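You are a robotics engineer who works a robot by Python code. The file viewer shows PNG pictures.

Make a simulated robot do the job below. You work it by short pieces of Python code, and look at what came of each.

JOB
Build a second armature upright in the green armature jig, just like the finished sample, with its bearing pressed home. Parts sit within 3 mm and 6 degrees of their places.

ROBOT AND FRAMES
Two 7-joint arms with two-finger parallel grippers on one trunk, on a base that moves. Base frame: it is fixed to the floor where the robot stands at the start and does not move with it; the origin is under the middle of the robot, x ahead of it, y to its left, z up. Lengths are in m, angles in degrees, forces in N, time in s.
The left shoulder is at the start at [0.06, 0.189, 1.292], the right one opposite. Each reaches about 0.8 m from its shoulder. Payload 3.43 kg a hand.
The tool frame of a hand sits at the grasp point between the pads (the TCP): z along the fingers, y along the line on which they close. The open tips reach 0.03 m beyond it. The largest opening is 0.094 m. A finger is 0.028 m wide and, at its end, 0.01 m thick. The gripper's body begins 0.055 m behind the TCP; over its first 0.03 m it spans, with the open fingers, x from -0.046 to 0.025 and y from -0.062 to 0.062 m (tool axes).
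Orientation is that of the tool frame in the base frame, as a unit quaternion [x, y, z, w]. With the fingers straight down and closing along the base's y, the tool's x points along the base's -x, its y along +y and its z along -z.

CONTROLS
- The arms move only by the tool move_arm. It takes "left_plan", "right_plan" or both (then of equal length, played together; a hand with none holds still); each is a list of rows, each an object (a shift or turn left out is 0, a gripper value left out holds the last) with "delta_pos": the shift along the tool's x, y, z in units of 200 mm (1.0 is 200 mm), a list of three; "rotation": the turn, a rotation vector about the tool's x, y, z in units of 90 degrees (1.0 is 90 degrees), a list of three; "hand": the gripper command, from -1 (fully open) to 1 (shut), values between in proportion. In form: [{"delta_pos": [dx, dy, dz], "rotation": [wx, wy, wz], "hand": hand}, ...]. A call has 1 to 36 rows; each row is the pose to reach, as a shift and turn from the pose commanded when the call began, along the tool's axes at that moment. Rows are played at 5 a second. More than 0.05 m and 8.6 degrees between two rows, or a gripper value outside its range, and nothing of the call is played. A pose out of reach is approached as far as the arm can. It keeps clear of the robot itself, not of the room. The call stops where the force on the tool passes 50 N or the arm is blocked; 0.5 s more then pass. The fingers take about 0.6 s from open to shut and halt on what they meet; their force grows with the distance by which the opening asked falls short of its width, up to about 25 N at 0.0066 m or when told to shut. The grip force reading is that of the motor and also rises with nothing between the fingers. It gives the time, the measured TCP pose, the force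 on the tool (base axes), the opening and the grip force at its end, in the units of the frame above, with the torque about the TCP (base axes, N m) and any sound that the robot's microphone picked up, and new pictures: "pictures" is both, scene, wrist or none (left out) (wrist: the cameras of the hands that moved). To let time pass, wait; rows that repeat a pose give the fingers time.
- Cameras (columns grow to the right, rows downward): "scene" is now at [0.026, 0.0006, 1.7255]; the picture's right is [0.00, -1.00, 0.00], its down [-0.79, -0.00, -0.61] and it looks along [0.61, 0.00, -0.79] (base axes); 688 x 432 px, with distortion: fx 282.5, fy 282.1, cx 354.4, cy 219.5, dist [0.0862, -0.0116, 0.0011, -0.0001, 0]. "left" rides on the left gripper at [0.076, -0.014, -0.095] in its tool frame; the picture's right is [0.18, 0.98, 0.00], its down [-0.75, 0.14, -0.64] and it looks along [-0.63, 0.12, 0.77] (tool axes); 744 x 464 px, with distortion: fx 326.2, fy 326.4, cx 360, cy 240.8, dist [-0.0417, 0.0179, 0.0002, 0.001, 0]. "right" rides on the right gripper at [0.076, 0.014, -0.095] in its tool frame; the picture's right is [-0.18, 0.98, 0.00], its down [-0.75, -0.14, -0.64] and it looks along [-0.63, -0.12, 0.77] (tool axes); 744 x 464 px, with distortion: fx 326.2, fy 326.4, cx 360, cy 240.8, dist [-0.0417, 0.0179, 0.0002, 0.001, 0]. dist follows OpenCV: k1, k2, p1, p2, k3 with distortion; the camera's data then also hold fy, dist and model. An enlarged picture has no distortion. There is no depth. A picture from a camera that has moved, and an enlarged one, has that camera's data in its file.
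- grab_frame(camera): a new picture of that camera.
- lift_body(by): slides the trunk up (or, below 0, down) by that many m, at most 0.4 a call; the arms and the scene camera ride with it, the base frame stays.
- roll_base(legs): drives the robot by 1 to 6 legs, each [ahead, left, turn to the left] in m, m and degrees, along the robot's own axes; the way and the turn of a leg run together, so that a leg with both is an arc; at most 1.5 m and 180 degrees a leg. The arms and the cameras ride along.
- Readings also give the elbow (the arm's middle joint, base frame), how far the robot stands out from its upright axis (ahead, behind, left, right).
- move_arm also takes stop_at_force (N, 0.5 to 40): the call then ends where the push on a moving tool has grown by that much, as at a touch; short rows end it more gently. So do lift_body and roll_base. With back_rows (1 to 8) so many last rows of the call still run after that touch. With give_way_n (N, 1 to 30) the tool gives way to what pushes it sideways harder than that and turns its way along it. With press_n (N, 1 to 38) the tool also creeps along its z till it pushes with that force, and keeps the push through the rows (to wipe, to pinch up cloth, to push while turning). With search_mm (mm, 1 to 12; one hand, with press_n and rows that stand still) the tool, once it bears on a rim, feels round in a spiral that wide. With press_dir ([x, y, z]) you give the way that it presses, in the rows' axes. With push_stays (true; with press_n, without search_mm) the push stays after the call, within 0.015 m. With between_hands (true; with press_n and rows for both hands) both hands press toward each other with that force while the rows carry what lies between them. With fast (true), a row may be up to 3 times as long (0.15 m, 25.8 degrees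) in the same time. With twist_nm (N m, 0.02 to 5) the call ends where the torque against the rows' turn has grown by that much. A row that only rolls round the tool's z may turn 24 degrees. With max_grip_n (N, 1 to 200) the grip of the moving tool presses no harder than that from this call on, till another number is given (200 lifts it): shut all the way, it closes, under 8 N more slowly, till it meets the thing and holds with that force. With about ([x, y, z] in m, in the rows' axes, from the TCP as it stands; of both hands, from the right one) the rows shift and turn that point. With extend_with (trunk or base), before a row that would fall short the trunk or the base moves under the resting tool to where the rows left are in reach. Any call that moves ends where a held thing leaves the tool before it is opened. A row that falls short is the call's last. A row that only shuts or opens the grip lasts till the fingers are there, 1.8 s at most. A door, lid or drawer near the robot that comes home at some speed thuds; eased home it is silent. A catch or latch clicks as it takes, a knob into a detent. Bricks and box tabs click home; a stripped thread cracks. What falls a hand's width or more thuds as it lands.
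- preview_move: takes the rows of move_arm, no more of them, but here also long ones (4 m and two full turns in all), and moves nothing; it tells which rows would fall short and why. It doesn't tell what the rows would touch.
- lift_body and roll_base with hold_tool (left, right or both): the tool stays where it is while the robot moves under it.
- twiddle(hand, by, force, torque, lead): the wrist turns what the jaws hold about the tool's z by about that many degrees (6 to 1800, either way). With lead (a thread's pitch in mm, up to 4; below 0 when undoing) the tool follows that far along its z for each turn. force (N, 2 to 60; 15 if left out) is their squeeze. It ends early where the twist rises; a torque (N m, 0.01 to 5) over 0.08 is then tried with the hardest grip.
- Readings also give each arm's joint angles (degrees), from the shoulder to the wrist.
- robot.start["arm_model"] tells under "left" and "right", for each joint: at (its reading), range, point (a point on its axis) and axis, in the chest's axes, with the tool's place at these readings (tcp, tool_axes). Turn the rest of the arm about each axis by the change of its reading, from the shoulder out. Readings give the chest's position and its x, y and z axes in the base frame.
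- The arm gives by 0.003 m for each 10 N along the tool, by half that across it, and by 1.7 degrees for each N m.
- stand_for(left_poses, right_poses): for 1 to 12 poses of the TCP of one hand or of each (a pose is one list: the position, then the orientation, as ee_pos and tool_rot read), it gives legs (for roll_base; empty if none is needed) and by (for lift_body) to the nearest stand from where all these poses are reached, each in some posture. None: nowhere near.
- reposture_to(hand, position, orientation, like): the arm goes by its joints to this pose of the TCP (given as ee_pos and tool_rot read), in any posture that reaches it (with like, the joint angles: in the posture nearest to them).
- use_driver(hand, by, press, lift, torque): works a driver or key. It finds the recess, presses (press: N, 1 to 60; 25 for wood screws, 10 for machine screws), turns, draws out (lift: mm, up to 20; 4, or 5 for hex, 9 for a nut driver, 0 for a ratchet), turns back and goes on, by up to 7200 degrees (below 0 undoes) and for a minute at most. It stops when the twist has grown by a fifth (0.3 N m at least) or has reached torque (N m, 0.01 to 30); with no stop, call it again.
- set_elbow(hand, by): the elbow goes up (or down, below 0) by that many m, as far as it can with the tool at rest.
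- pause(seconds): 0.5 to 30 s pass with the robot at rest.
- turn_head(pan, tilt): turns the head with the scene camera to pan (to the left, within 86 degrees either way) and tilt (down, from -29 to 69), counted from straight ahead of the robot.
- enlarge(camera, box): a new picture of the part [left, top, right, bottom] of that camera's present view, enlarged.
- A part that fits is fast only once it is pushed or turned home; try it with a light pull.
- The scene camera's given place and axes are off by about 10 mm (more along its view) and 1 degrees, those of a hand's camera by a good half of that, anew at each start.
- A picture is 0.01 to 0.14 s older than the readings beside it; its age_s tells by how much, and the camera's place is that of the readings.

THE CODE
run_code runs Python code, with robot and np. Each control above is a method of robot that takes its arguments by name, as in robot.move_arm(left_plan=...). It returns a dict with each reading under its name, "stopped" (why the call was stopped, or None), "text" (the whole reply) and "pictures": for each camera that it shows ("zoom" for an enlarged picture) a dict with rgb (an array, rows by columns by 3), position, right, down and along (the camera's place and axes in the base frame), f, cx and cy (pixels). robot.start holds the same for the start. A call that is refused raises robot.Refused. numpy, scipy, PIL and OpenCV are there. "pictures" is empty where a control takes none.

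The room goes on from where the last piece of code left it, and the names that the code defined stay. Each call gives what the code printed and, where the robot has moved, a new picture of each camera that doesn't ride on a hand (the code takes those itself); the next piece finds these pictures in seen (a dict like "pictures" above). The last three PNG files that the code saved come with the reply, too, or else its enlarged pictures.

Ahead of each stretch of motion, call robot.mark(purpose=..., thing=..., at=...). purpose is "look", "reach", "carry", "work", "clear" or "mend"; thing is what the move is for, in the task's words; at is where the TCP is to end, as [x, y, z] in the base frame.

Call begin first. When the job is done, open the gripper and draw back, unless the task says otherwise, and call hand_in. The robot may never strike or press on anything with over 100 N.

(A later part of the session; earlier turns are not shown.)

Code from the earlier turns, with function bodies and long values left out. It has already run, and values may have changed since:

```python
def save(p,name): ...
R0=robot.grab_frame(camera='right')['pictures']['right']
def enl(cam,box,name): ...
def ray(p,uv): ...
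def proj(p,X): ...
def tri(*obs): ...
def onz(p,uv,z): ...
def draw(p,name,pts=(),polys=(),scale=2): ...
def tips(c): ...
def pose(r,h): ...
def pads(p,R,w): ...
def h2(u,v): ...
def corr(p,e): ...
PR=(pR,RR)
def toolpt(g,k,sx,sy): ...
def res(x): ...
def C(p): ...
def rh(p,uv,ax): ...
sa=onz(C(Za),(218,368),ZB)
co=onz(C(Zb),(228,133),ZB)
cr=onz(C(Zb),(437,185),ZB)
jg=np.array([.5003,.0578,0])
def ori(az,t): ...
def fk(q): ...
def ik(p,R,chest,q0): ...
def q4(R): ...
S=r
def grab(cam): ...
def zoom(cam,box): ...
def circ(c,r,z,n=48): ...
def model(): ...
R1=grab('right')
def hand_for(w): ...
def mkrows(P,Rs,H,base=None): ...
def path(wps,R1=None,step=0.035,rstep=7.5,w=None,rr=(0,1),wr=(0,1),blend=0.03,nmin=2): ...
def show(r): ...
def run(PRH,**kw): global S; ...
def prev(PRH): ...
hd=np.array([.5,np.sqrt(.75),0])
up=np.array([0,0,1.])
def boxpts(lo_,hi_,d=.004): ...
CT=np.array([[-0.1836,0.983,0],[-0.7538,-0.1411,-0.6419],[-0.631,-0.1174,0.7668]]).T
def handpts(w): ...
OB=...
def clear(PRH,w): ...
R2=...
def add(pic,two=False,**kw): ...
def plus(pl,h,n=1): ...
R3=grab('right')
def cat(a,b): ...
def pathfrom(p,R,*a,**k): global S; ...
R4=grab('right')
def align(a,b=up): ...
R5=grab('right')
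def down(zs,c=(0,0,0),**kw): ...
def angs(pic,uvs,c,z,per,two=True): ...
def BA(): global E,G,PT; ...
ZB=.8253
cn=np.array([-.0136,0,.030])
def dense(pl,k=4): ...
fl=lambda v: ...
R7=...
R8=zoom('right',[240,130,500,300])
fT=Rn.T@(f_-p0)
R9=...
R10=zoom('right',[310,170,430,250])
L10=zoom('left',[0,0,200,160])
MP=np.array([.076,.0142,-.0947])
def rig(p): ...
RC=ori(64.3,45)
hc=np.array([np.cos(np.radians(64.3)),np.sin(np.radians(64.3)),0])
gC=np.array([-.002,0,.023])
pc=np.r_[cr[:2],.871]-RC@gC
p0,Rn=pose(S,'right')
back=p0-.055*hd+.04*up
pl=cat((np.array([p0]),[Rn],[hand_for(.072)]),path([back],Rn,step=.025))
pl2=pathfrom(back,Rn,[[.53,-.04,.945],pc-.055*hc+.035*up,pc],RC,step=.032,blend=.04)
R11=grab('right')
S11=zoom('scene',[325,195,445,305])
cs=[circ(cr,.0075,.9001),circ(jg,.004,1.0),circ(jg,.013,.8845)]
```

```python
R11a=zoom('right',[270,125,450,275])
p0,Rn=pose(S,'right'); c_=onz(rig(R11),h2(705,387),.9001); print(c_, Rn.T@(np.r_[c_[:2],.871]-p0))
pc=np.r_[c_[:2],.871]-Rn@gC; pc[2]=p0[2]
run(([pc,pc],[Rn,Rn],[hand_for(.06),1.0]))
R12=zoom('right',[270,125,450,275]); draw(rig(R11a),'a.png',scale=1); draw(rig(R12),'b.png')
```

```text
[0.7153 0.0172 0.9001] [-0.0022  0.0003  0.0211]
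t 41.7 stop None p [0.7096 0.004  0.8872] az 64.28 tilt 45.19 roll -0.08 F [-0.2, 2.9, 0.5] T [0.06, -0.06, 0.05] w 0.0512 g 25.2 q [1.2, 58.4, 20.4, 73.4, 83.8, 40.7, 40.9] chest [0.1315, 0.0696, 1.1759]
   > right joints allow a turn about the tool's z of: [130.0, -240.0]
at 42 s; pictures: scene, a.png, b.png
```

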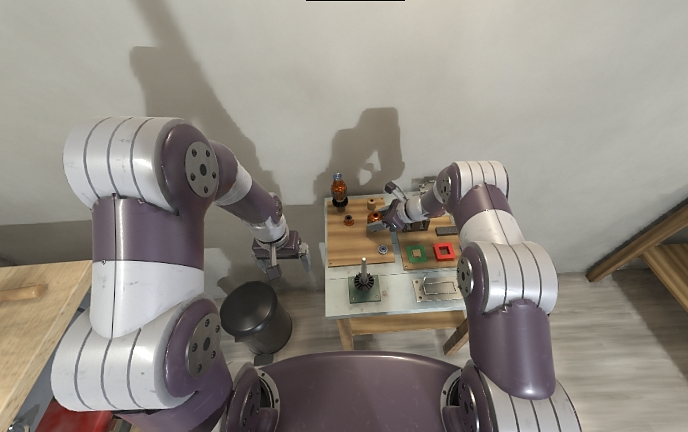

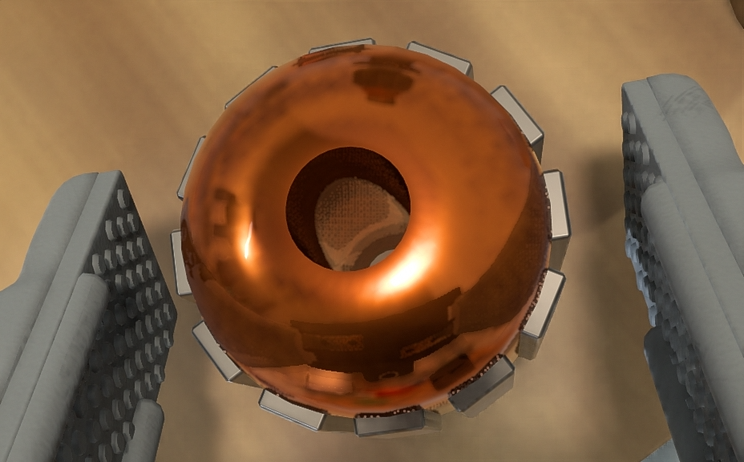

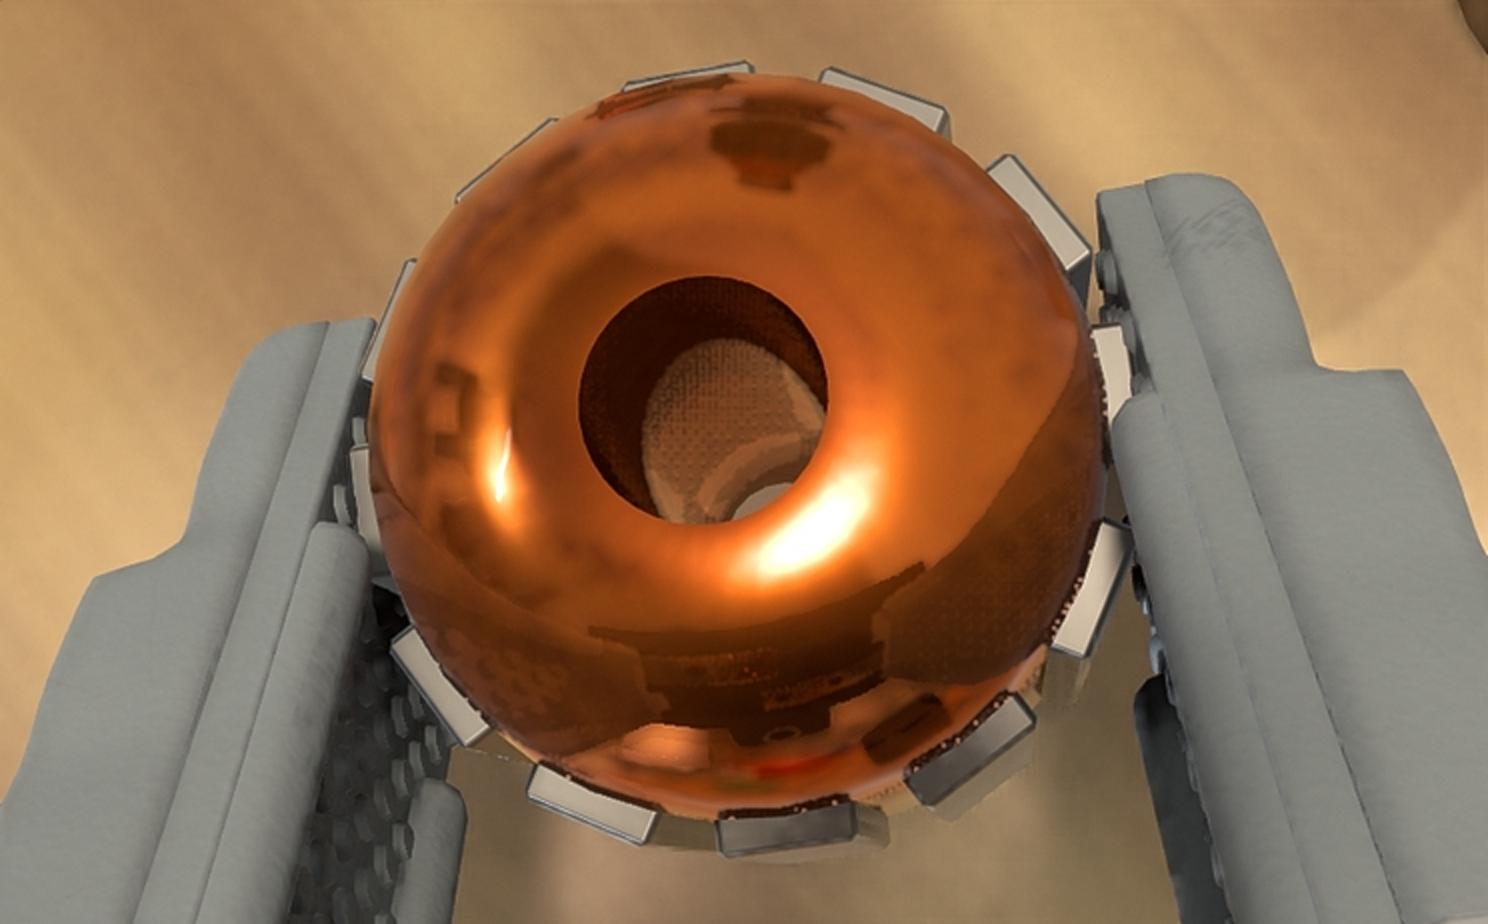

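```python
p0,Rn=pose(S,'right')
c_=onz(rig(R12),h2(703.5,400),.9001); cT=Rn.T@(c_-p0); print(c_,cT)
end=np.r_[jg[:2],1.0+.0745+.012]-Rn@cT
del OB['core']
lift=(np.array([p0+[0,.0005,z] for z in (.003,.009,.018,.030,.045,.062)]),[Rn]*6,[None]*6)
pl=cat(lift,pathfrom(lift[0][-1],Rn,[[p0[0]-.03,p0[1],end[2]+.012],end+.012*up,end],Rn,step=.032,blend=.06))
prev(pl)
if clear(dense(pl),.052)>.006:
    robot.mark(purpose='carry',thing='wound core',at=fl(end-.128*up)); run(pl)
    R13=zoom('right',[270,125,450,275]); S13=zoom('scene',[320,215,430,305])
    draw(rig(R13),'a.png',polys=[circ(jg,.004,1.0)]);draw(C(S13),'b.png',polys=[circ(jg,.0075,1.0865),circ(jg,.013,1.012)])
```

```text
[0.7166 0.0168 0.9001] [0.0194 0.0007 0.0012]
18 every row is in reach
{('ecore', 'body'): 26.3}
t 45.9 stop None p [0.4929 0.0424 1.074 ] az 64.42 tilt 44.99 roll -0.16 F [0.3, 0.5, -7.4] T [-0.1, 0.05, 0.02] w 0.0508 g 24.3 q [-7.3, -1.7, 31.8, 127.2, 97.6, 36.9, 33.0] chest [0.1323, 0.0698, 1.177]
   > right joints allow a turn about the tool's z of: [140.0, -220.0]
at 46 s; pictures: scene, a.png, b.png
```

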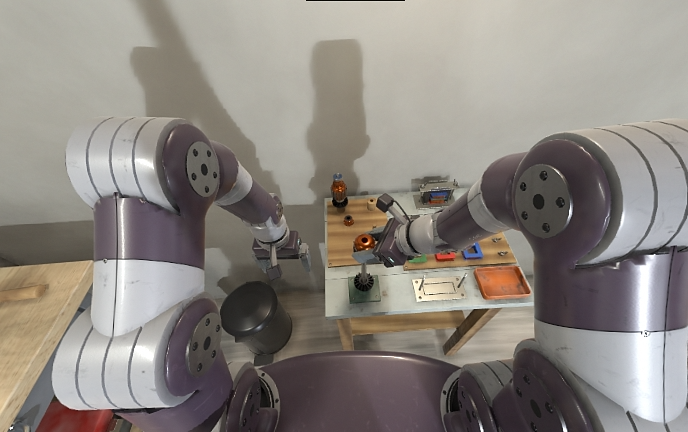

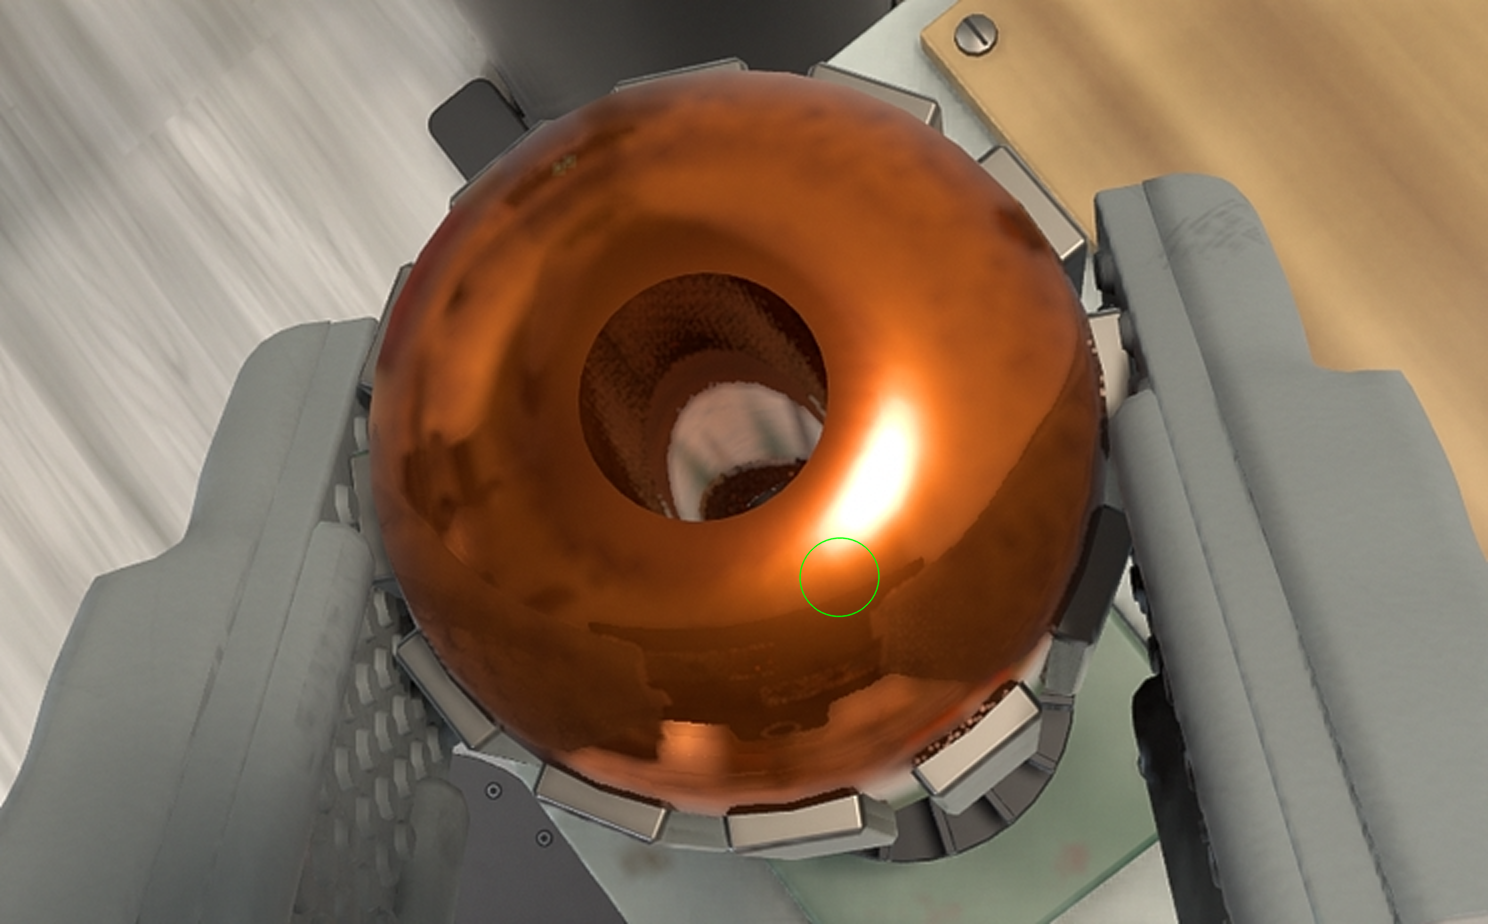

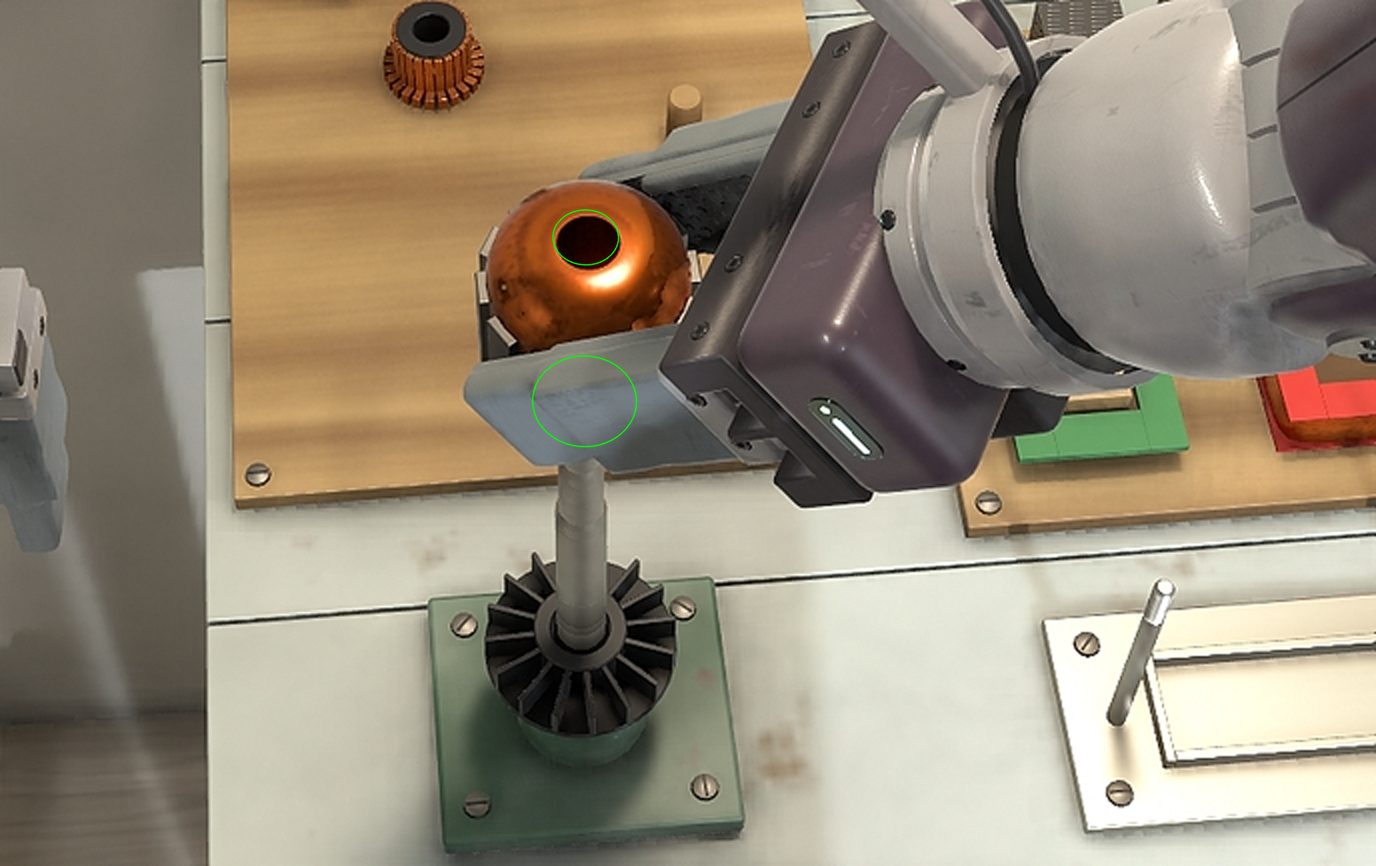

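```python
p0,Rn=pose(S,'right'); cw=p0+Rn@cT
print(cw, onz(rig(R13),h2(976,35),PT['bNL'][2])-PT['bNL'], onz(C(S13),h2(588,241),cw[2]), onz(C(S13),h2(463,624),PT['jFL'][2])-PT['jFL'])
D=cw[2]-.0745-.884
zs=list(np.r_[.003,np.arange(.008,D-.004,.005),D-.002,D,D+.002,D+.004,D+.006])
down(zs,c=[.0012,.0008,0],stop_at_force=10)
print('core top',pose(S,'right')[0]+pose(S,'right')[1]@cT)
R14=zoom('right',[240,100,480,290]); L14=zoom('left',[0,0,200,160]); S14=zoom('scene',[325,245,425,315])
draw(C(R14),'a.png',scale=1);draw(C(L14),'b.png',scale=1);draw(C(S14),'c.png',polys=[circ(jg,.0075,.9585),circ(jg,.004,1.0)])
```

```text
[0.4999 0.0553 1.0868] [ 0.     -0.0005  0.    ] [0.5001 0.0566 1.0868] [0.0002 0.0001 0.    ]
t 52.5 stop stopped in row 30 (right hand): the force on the tool changed by as much as was asked; the commanded pose now lies on the row's line, as far along as the tool got p [0.4945 0.0443 0.9459] az 64.29 tilt 44.95 roll -0.11 F [0.2, -0.3, -5.1] T [-0.08, -0.01, -0.03] w 0.0508 g 24.6 q [-7.5, 12.2, 55.9, 108.8, 120.3, 43.4, 4.0] chest [0.1325, 0.0698, 1.1769]
   > right joints allow a turn about the tool's z of: [180.0, -200.0]
   > stopped in row 30 (right hand): the force on the tool changed by as much as was asked; the commanded pose now lies on the row's line, as far along as the tool got
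moved [   1.6    1.9 -128.1]
core top [0.5015 0.0571 0.9587]
at 52 s; pictures: scene, a.png, b.png, c.png
```

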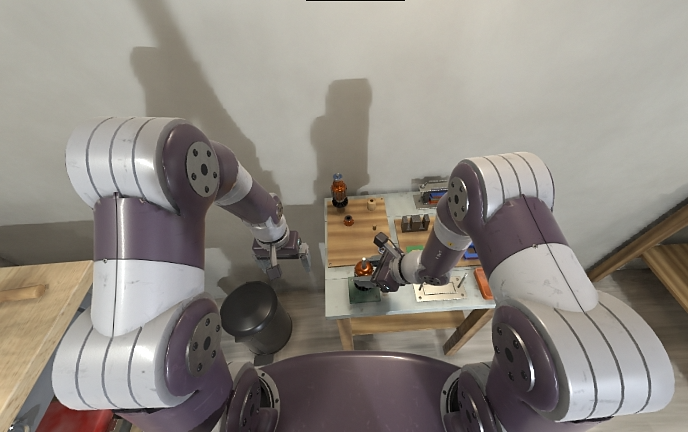

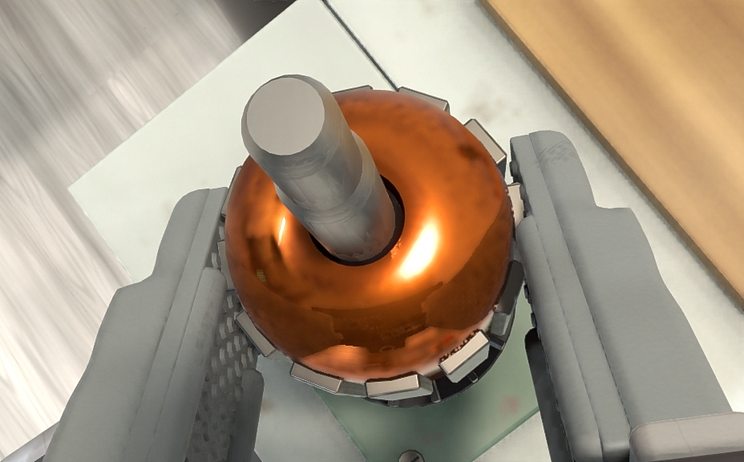

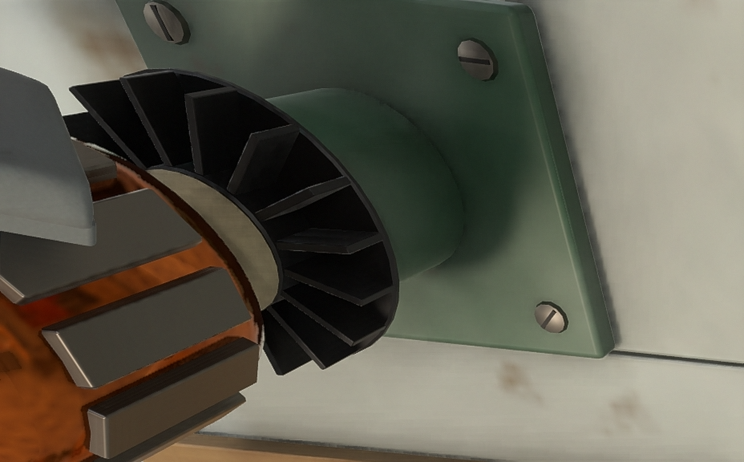

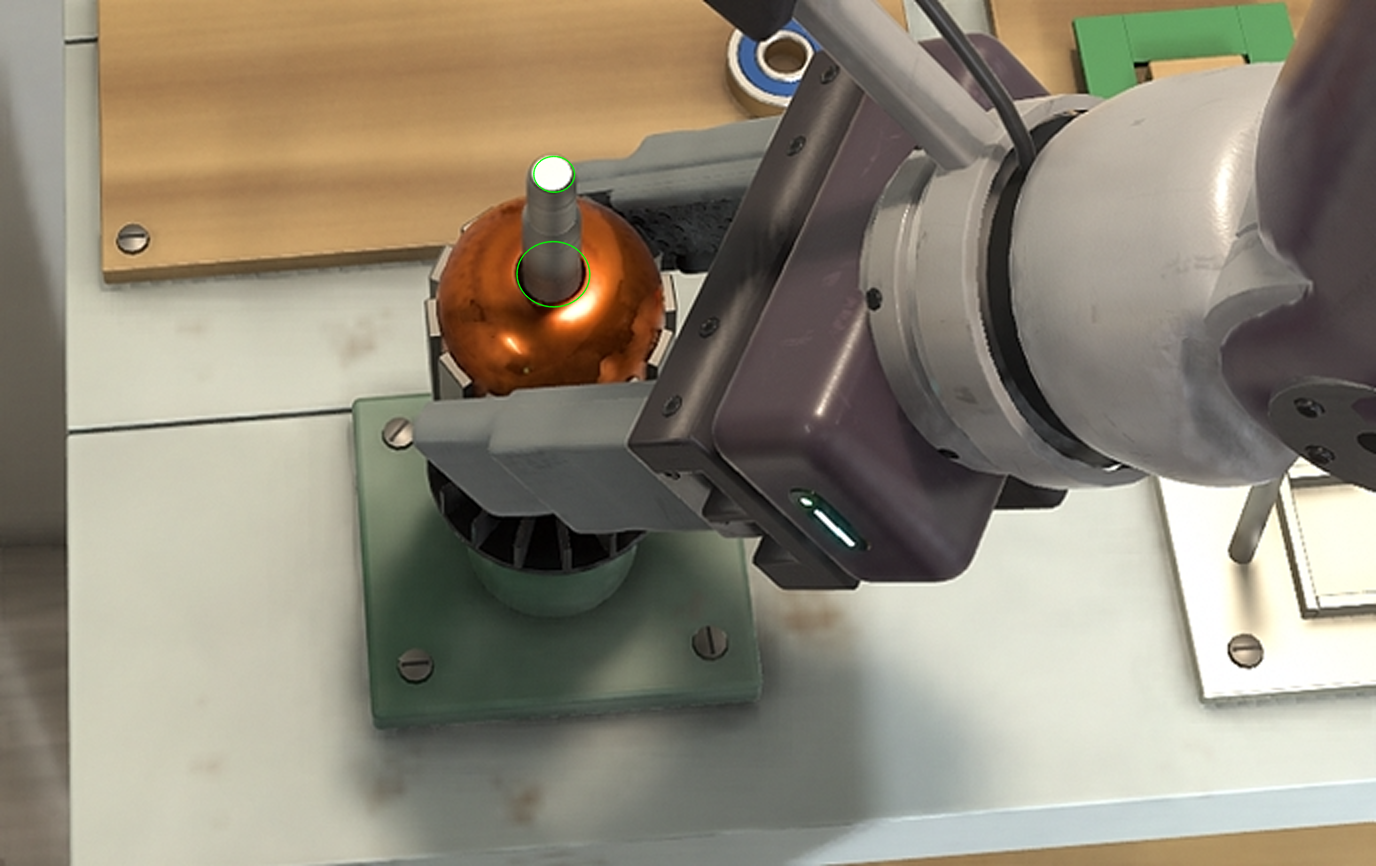

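```python
pz=rh(S13,h2(685,100),cr); print('peg',pz)
OB['peg']=[(cr,.007,ZB,pz[1]+.002)]; OB['core']=[(jg,.0265,.884,.952),(jg,.02,.95,.959)]
co[:2]=[.7446,.1055]; print(onz(rig(R11),h2(648,105),.8504))
pm=np.r_[co[:2],ZB+.0095]-.001*hc-RC@cn
p0,Rn=pose(S,'right'); back=p0-.07*hc+.02*up
pl=cat((np.array([p0]),[Rn],[hand_for(.072)]),path([back],Rn,step=.028))
pl2=pathfrom(back,Rn,[[.54,-.045,.965],pm-.03*hc+.05*up,pm+.012*up,pm],RC,step=.035,blend=.04,w=.048,wr=(.1,1))
if min(clear(dense(pl),.072),clear(dense((pl2[0][:5],pl2[1][:5])),.072),clear(dense(pl2),.048))>.006:
    robot.mark(purpose='clear',thing='wound core',at=fl(back)); run(pl)
    robot.mark(purpose='reach',thing='commutator',at=fl(pm)); run(pl2)
    R15=zoom('right',[240,130,500,300]); S15=zoom('scene',[310,185,440,305])
    cs=[circ(co,.0065,.8504),circ(jg,.004,1.0),circ(jg,.0075,.9585)]
    draw(rig(R15),'a.png',polys=cs[:1]);draw(C(S15),'b.png',polys=cs); print(pm)
```

```text
peg (-0.1, 0.846)
[0.7446 0.1059 0.8504]
{('shaft', 'fing'): 28.2, ('core', 'fing'): 8.7, ('shaft', 'body'): 29.9}
{('core', 'fing'): 18.6}
{('core', 'fing'): 21.8, ('sample', 'fing'): 4.5, ('comm', 'fing'): 6.2, ('board', 'fing'): 9.2, ('peg', 'body'): 24.0}
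at 52 s; pictures: none, as the robot has not moved
```

```python
sa[:2]=[.8015,.1342]
OB['sample']=[(sa,.016,ZB,.87),(sa,.028,.867,.955),(sa,.018,.955,.999)]
pl2=pathfrom(back,Rn,[[.54,-.045,.965],pm-.04*hc+.025*up,pm],RC,step=.033,blend=.04,w=.044,wr=(.1,1))
if min(clear(dense((pl2[0][:5],pl2[1][:5])),.072),clear(dense(pl2),.044))>.004:
    robot.mark(purpose='clear',thing='wound core',at=fl(back)); run(pl)
    robot.mark(purpose='reach',thing='commutator',at=fl(pm)); run(pl2)
    R15=zoom('right',[240,130,500,300]); S15=zoom('scene',[310,185,440,305])
    cs=[circ(co,.0065,.8504),circ(jg,.004,1.0),circ(jg,.0075,.9585)]
    draw(rig(R15),'a.png',polys=cs[:1]);draw(C(S15),'b.png',polys=cs); print(pm)
```

```text
{('core', 'fing'): 18.9}
{('core', 'fing'): 22.4, ('peg', 'fing'): 28.0, ('comm', 'fing'): 4.3, ('board', 'fing'): 9.2, ('sample', 'fing'): 12.4, ('peg', 'body'): 24.0}
t 54.1 stop None p [ 0.4644 -0.0194  0.9656] az 64.46 tilt 45.04 roll -0.25 F [0.0, -0.9, -1.0] T [-0.01, -0.03, -0.03] w 0.0718 g 0.0 q [8.6, 6.6, 54.5, 118.0, 106.2, 44.9, 1.3] chest [0.1321, 0.0694, 1.1771]
   > right joints allow a turn about the tool's z of: [180.0, -190.0]
t 57.0 stop None p [0.7386 0.0955 0.8662] az 64.18 tilt 45.17 roll 0.15 F [-0.2, 1.3, 0.6] T [0.02, -0.02, 0.03] w 0.0437 g 0.1 q [-9.7, 67.6, 18.6, 58.8, 83.6, 35.4, 53.1] chest [0.1328, 0.0716, 1.178]
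   > right joints allow a turn about the tool's z of: [120.0, -250.0]
[0.7391 0.0941 0.8656]
at 57 s; pictures: scene, a.png, b.png
```

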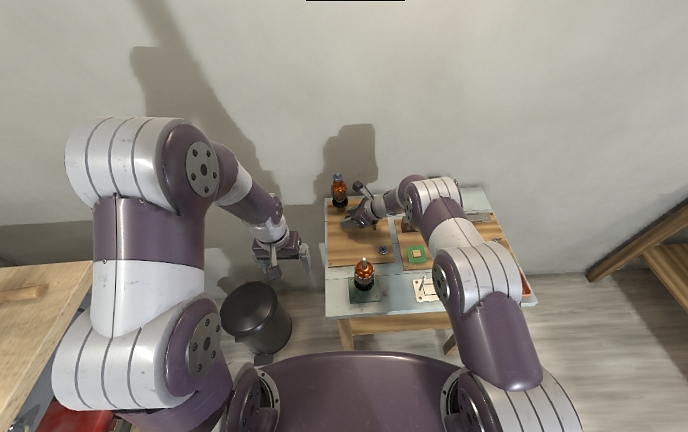

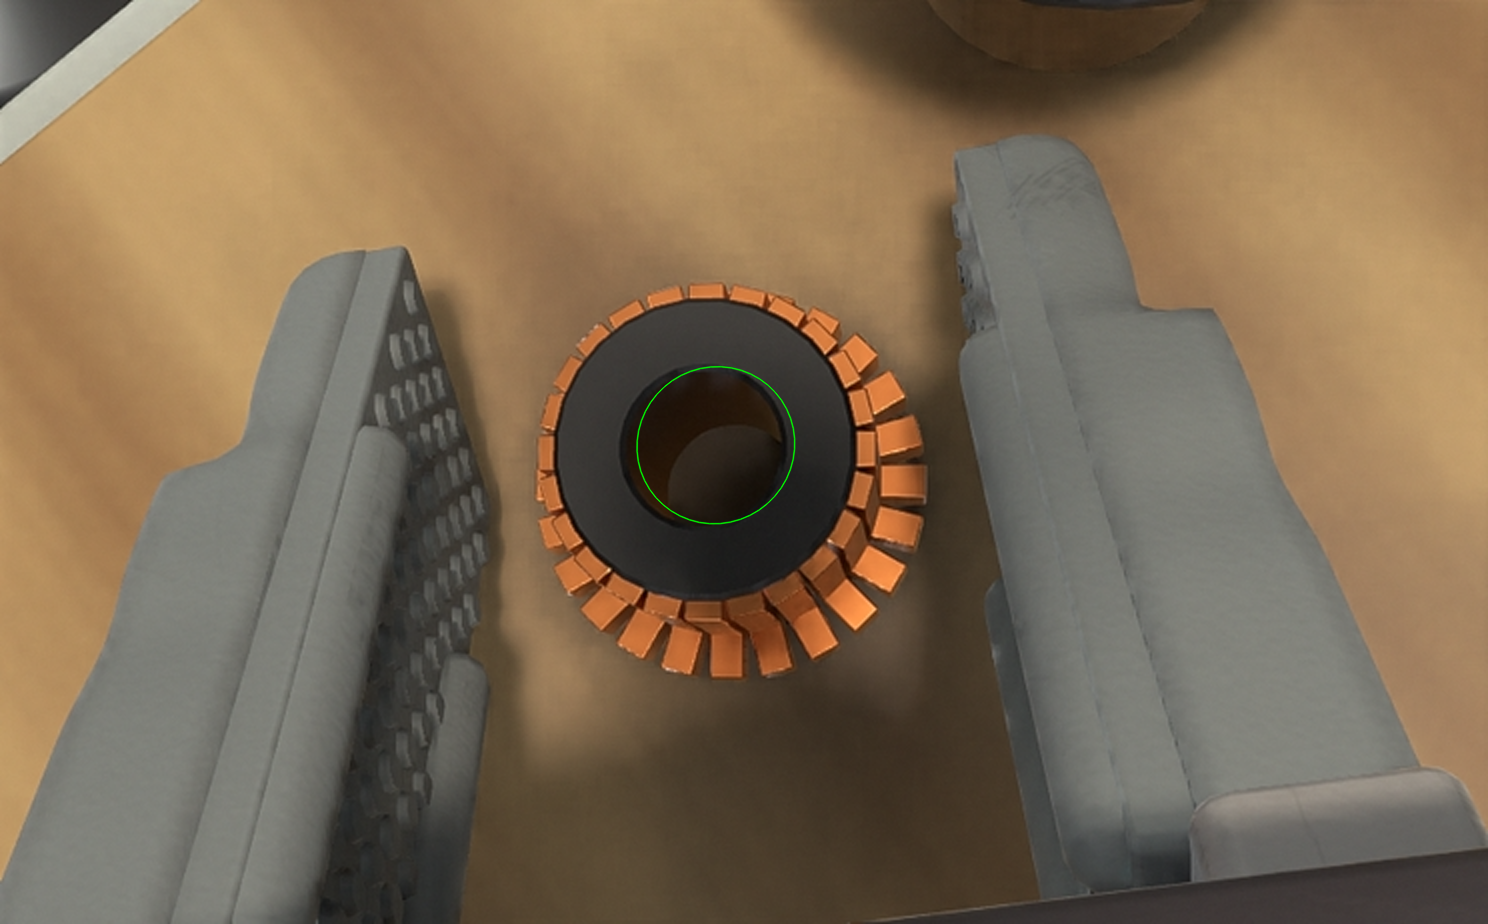

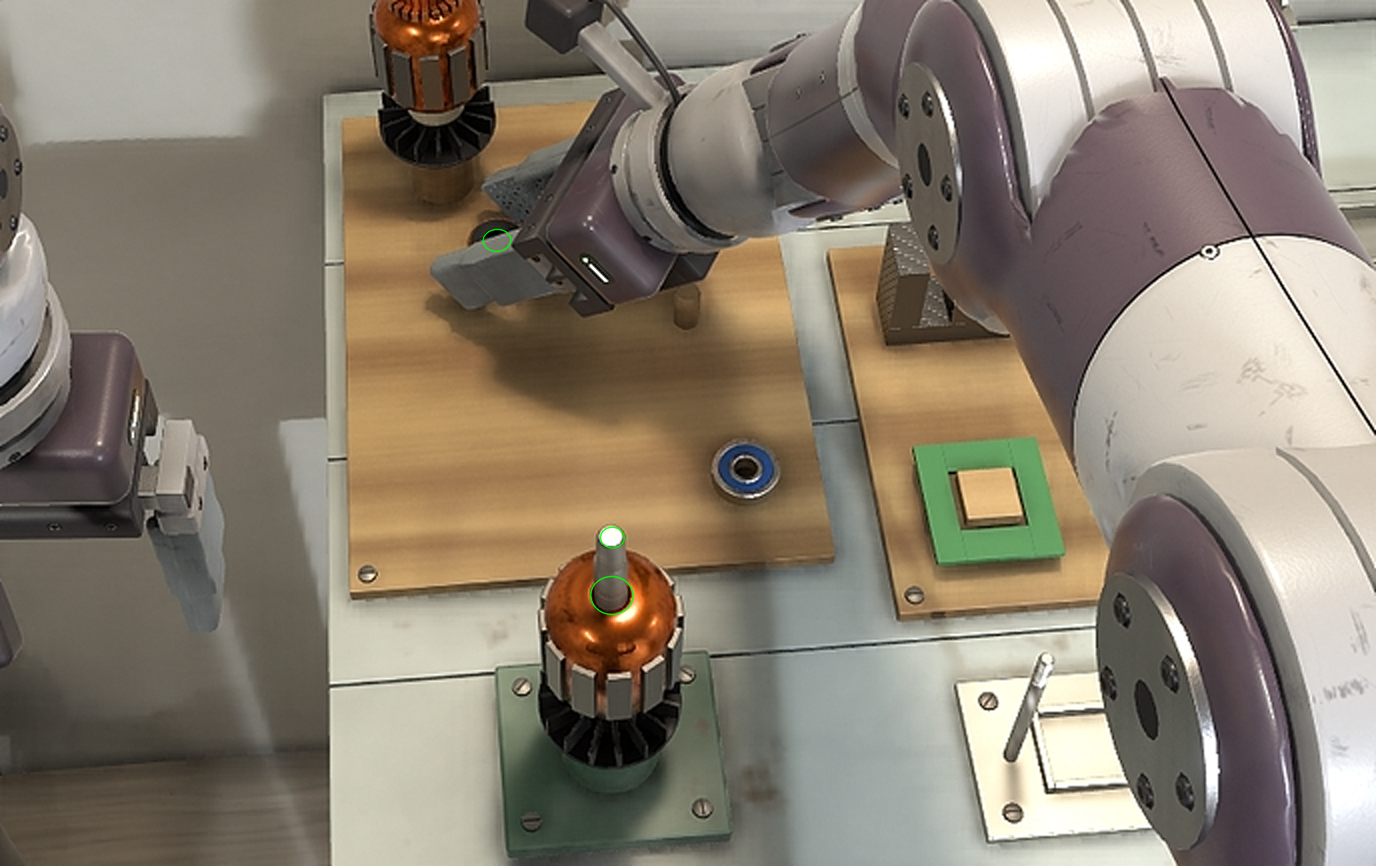

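```python
p0,Rn=pose(S,'right'); c_=onz(rig(R15),h2(705,449),.8504); print(c_, Rn.T@(c_-p0))
pm=np.r_[c_[:2],ZB+.009]-.001*hc-Rn@cn; print(pm-p0)
run(([pm,pm],[Rn,Rn],[hand_for(.038),1.0]))
R16=zoom('right',[240,130,500,300]); draw(rig(R16),'b.png')
```

```text
[0.7437 0.1057 0.8504] [-0.0032  0.0001  0.0192]
[-0.0005 -0.0012 -0.0011]
t 57.7 stop None p [0.7403 0.0944 0.8664] az 64.15 tilt 45.11 roll 0.24 F [0.5, 0.0, 3.6] T [0.03, -0.05, 0.03] w 0.027 g 25.3 q [-9.5, 67.7, 18.6, 58.8, 83.5, 35.4, 53.0] chest [0.1325, 0.0716, 1.178]
   > right joints allow a turn about the tool's z of: [120.0, -250.0]
at 58 s; pictures: scene, b.png
```

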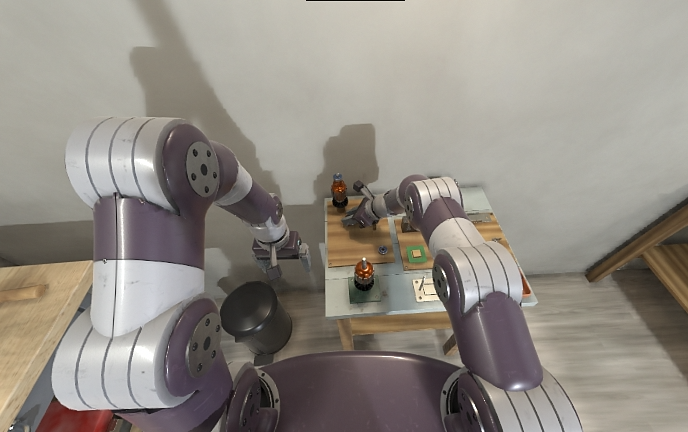

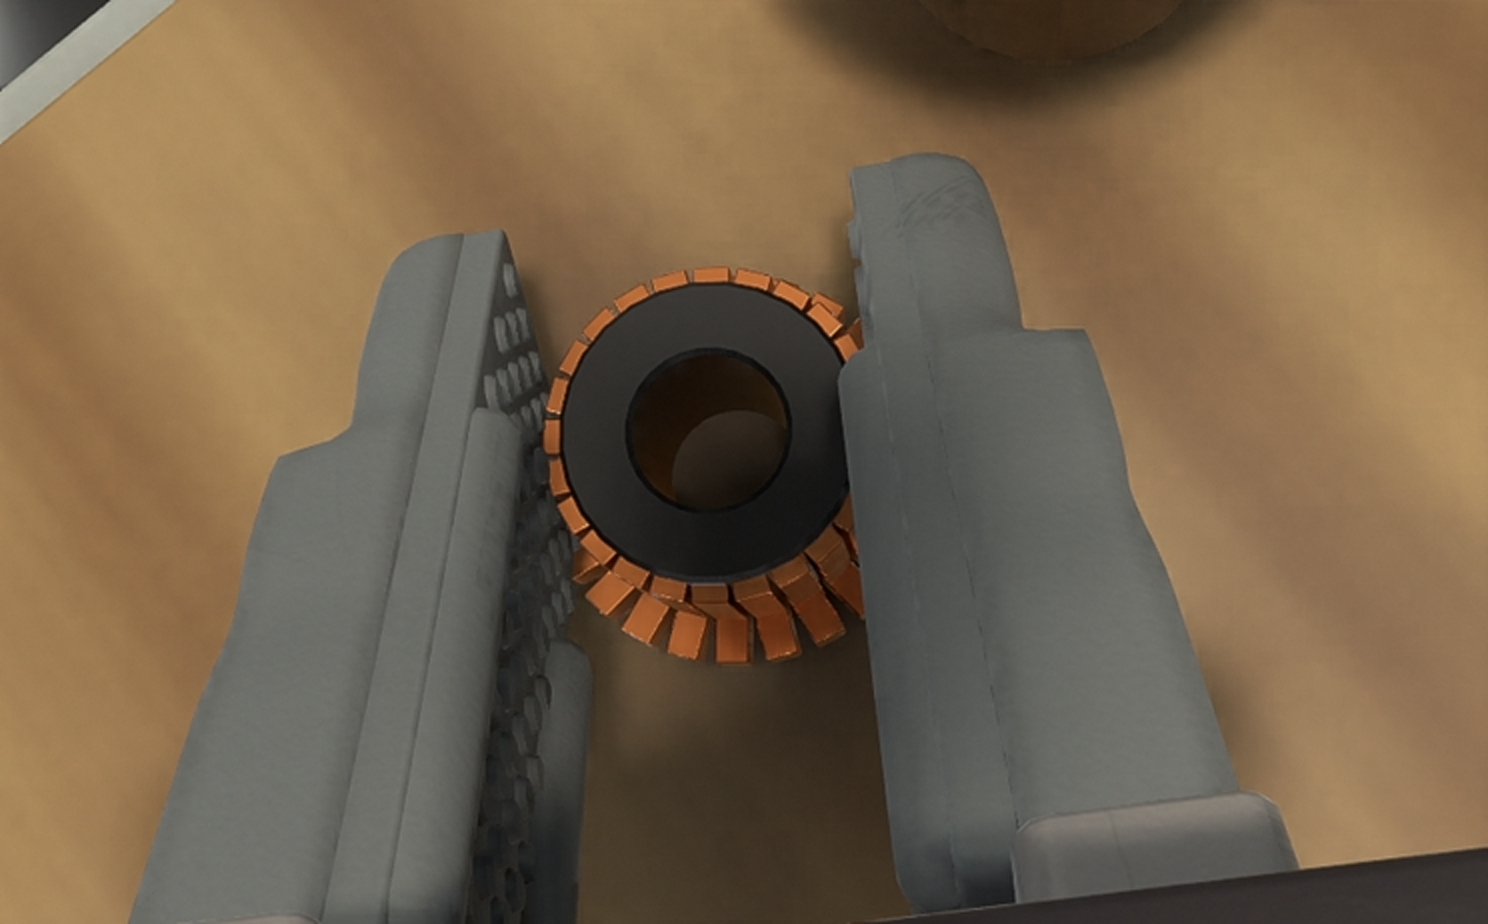

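```python
p0,Rn=pose(S,'right'); c_=onz(rig(R16),h2(710,432),.8508); mT=Rn.T@(c_-p0); print(mT)
end=np.r_[jg[:2],1.0+.025+.008]-Rn@mT
del OB['comm']
pl=path([p0+.025*up-.004*hc,[p0[0]-.09,p0[1]-.03,end[2]+.014],end+.012*up,end],Rn,step=.035,blend=.06)
if clear(dense(pl),.028)>.006:
    robot.mark(purpose='carry',thing='commutator',at=fl(end-.05*up)); run(pl)
    R17=zoom('right',[300,165,420,250]); S17=zoom('scene',[325,235,425,305])
    draw(rig(R17),'a.png',polys=[circ(jg,.004,1.0)]);draw(C(S17),'b.png',polys=[circ(jg,.0065,1.033)])
```

```text
[-0.0021  0.0008  0.02  ]
{('sample', 'fing'): 7.9, ('board', 'fing'): 21.0, ('shaft', 'fing'): 18.1}
t 60.8 stop None p [0.4937 0.0442 1.0474] az 64.21 tilt 45.08 roll 0.10 F [0.3, 0.3, -0.4] T [-0.01, -0.04, -0.01] w 0.027 g 25.2 q [-7.7, -2.8, 42.5, 121.3, 103.5, 37.3, 26.3] chest [0.1316, 0.0701, 1.1789]
   > right joints allow a turn about the tool's z of: [160.0, -210.0]
at 61 s; pictures: scene, a.png, b.png
```

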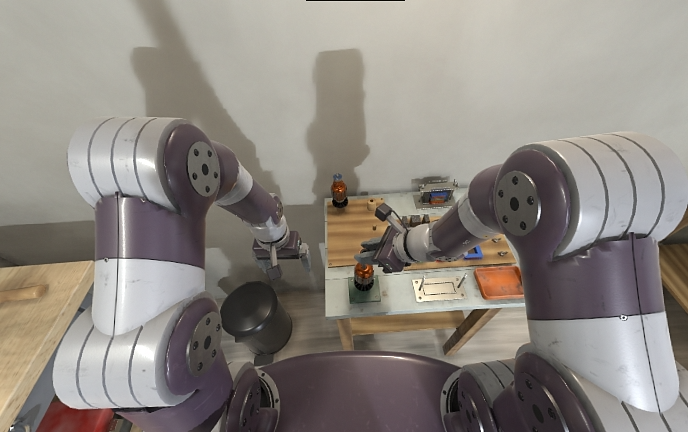

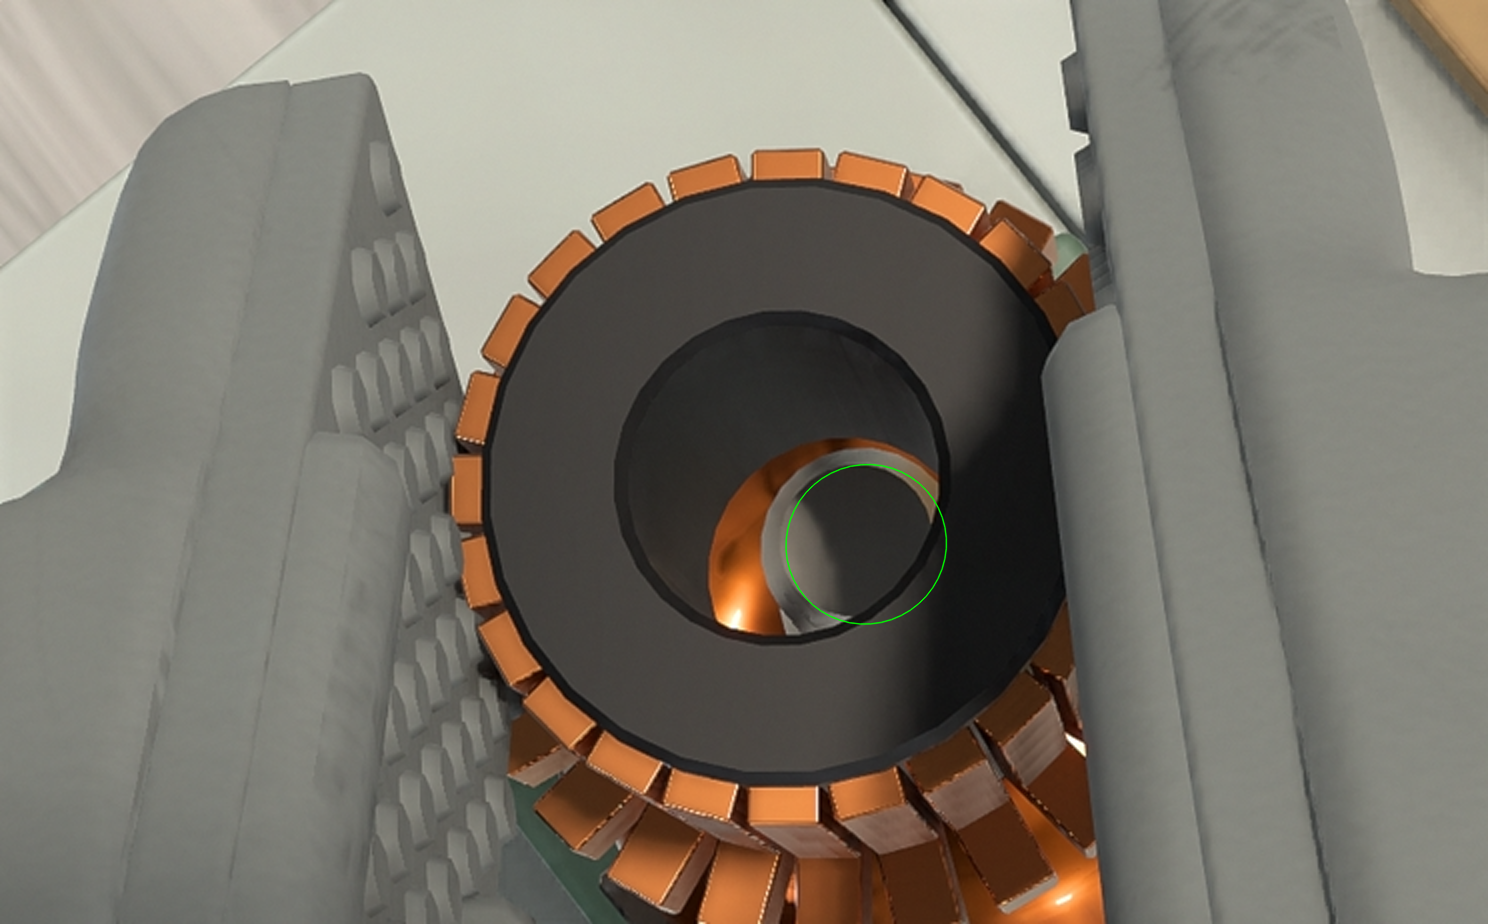

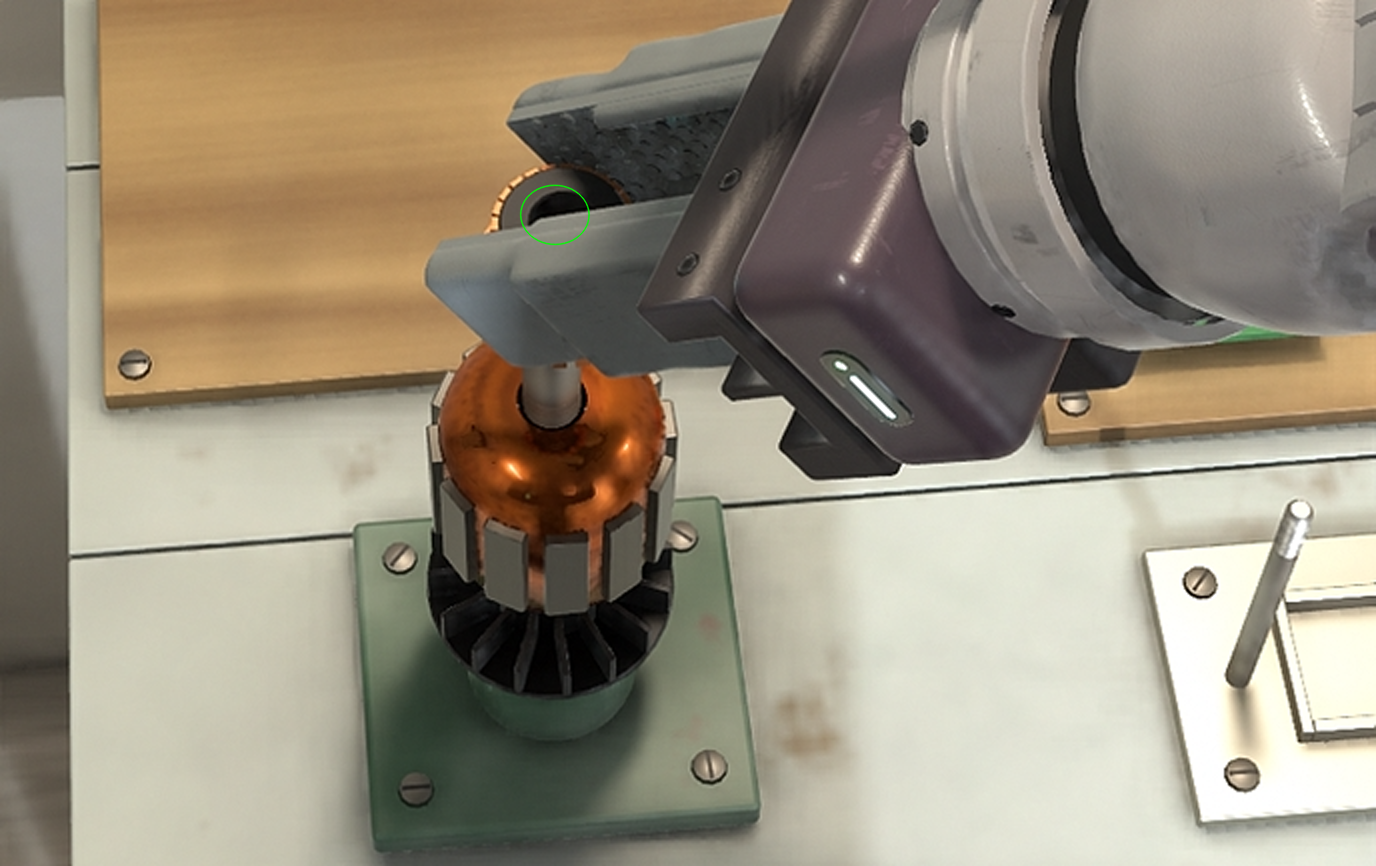

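```python
p0,Rn=pose(S,'right'); mw=p0+Rn@mT
t_=onz(rig(R17),h2(782,478),mw[2]); b_=onz(rig(R17),h2(846,574),mw[2]-.025); s_=onz(rig(R17),h2(860,543),1.0); print(t_,b_,s_)
c=np.r_[(s_-(t_+b_)/2)[:2],0]+[0,-.0003,0]; print(c)
D=mw[2]-.025-.9587
zs=list(np.r_[.001,np.arange(.005,D-.003,.005),D-.001,D+.001,D+.003,D+.005])
down(zs,c=c,stop_at_force=7)
print('comm top',pose(S,'right')[0]+pose(S,'right')[1]@mT)
R18=zoom('right',[270,140,450,275]); S18=zoom('scene',[325,245,425,315])
draw(C(R18),'a.png',scale=1);draw(C(S18),'c.png',polys=[circ(jg,.0065,.9837),circ(jg,.004,1.0)])
```

```text
[0.4999 0.0554 1.0318] [0.4999 0.0552 1.0068] [0.5013 0.0574 1.    ]
[0.0014 0.0018 0.    ]
t 64.3 stop stopped in row 14 (right hand): the force on the tool changed by as much as was asked; the commanded pose now lies on the row's line, as far along as the tool got p [0.4958 0.0466 0.9975] az 64.21 tilt 45.08 roll 0.10 F [-0.1, 0.0, -0.3] T [0.0, 0.02, -0.01] w 0.027 g 25.0 q [-8.1, 2.0, 52.4, 113.8, 112.7, 39.4, 15.1] chest [0.1313, 0.0701, 1.1788]
   > right joints allow a turn about the tool's z of: [170.0, -200.0]
   > stopped in row 14 (right hand): the force on the tool changed by as much as was asked; the commanded pose now lies on the row's line, as far along as the tool got
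moved [  2.1   2.4 -49.9]
comm top [0.502  0.0576 0.9819]
at 64 s; pictures: scene, a.png, c.png
```

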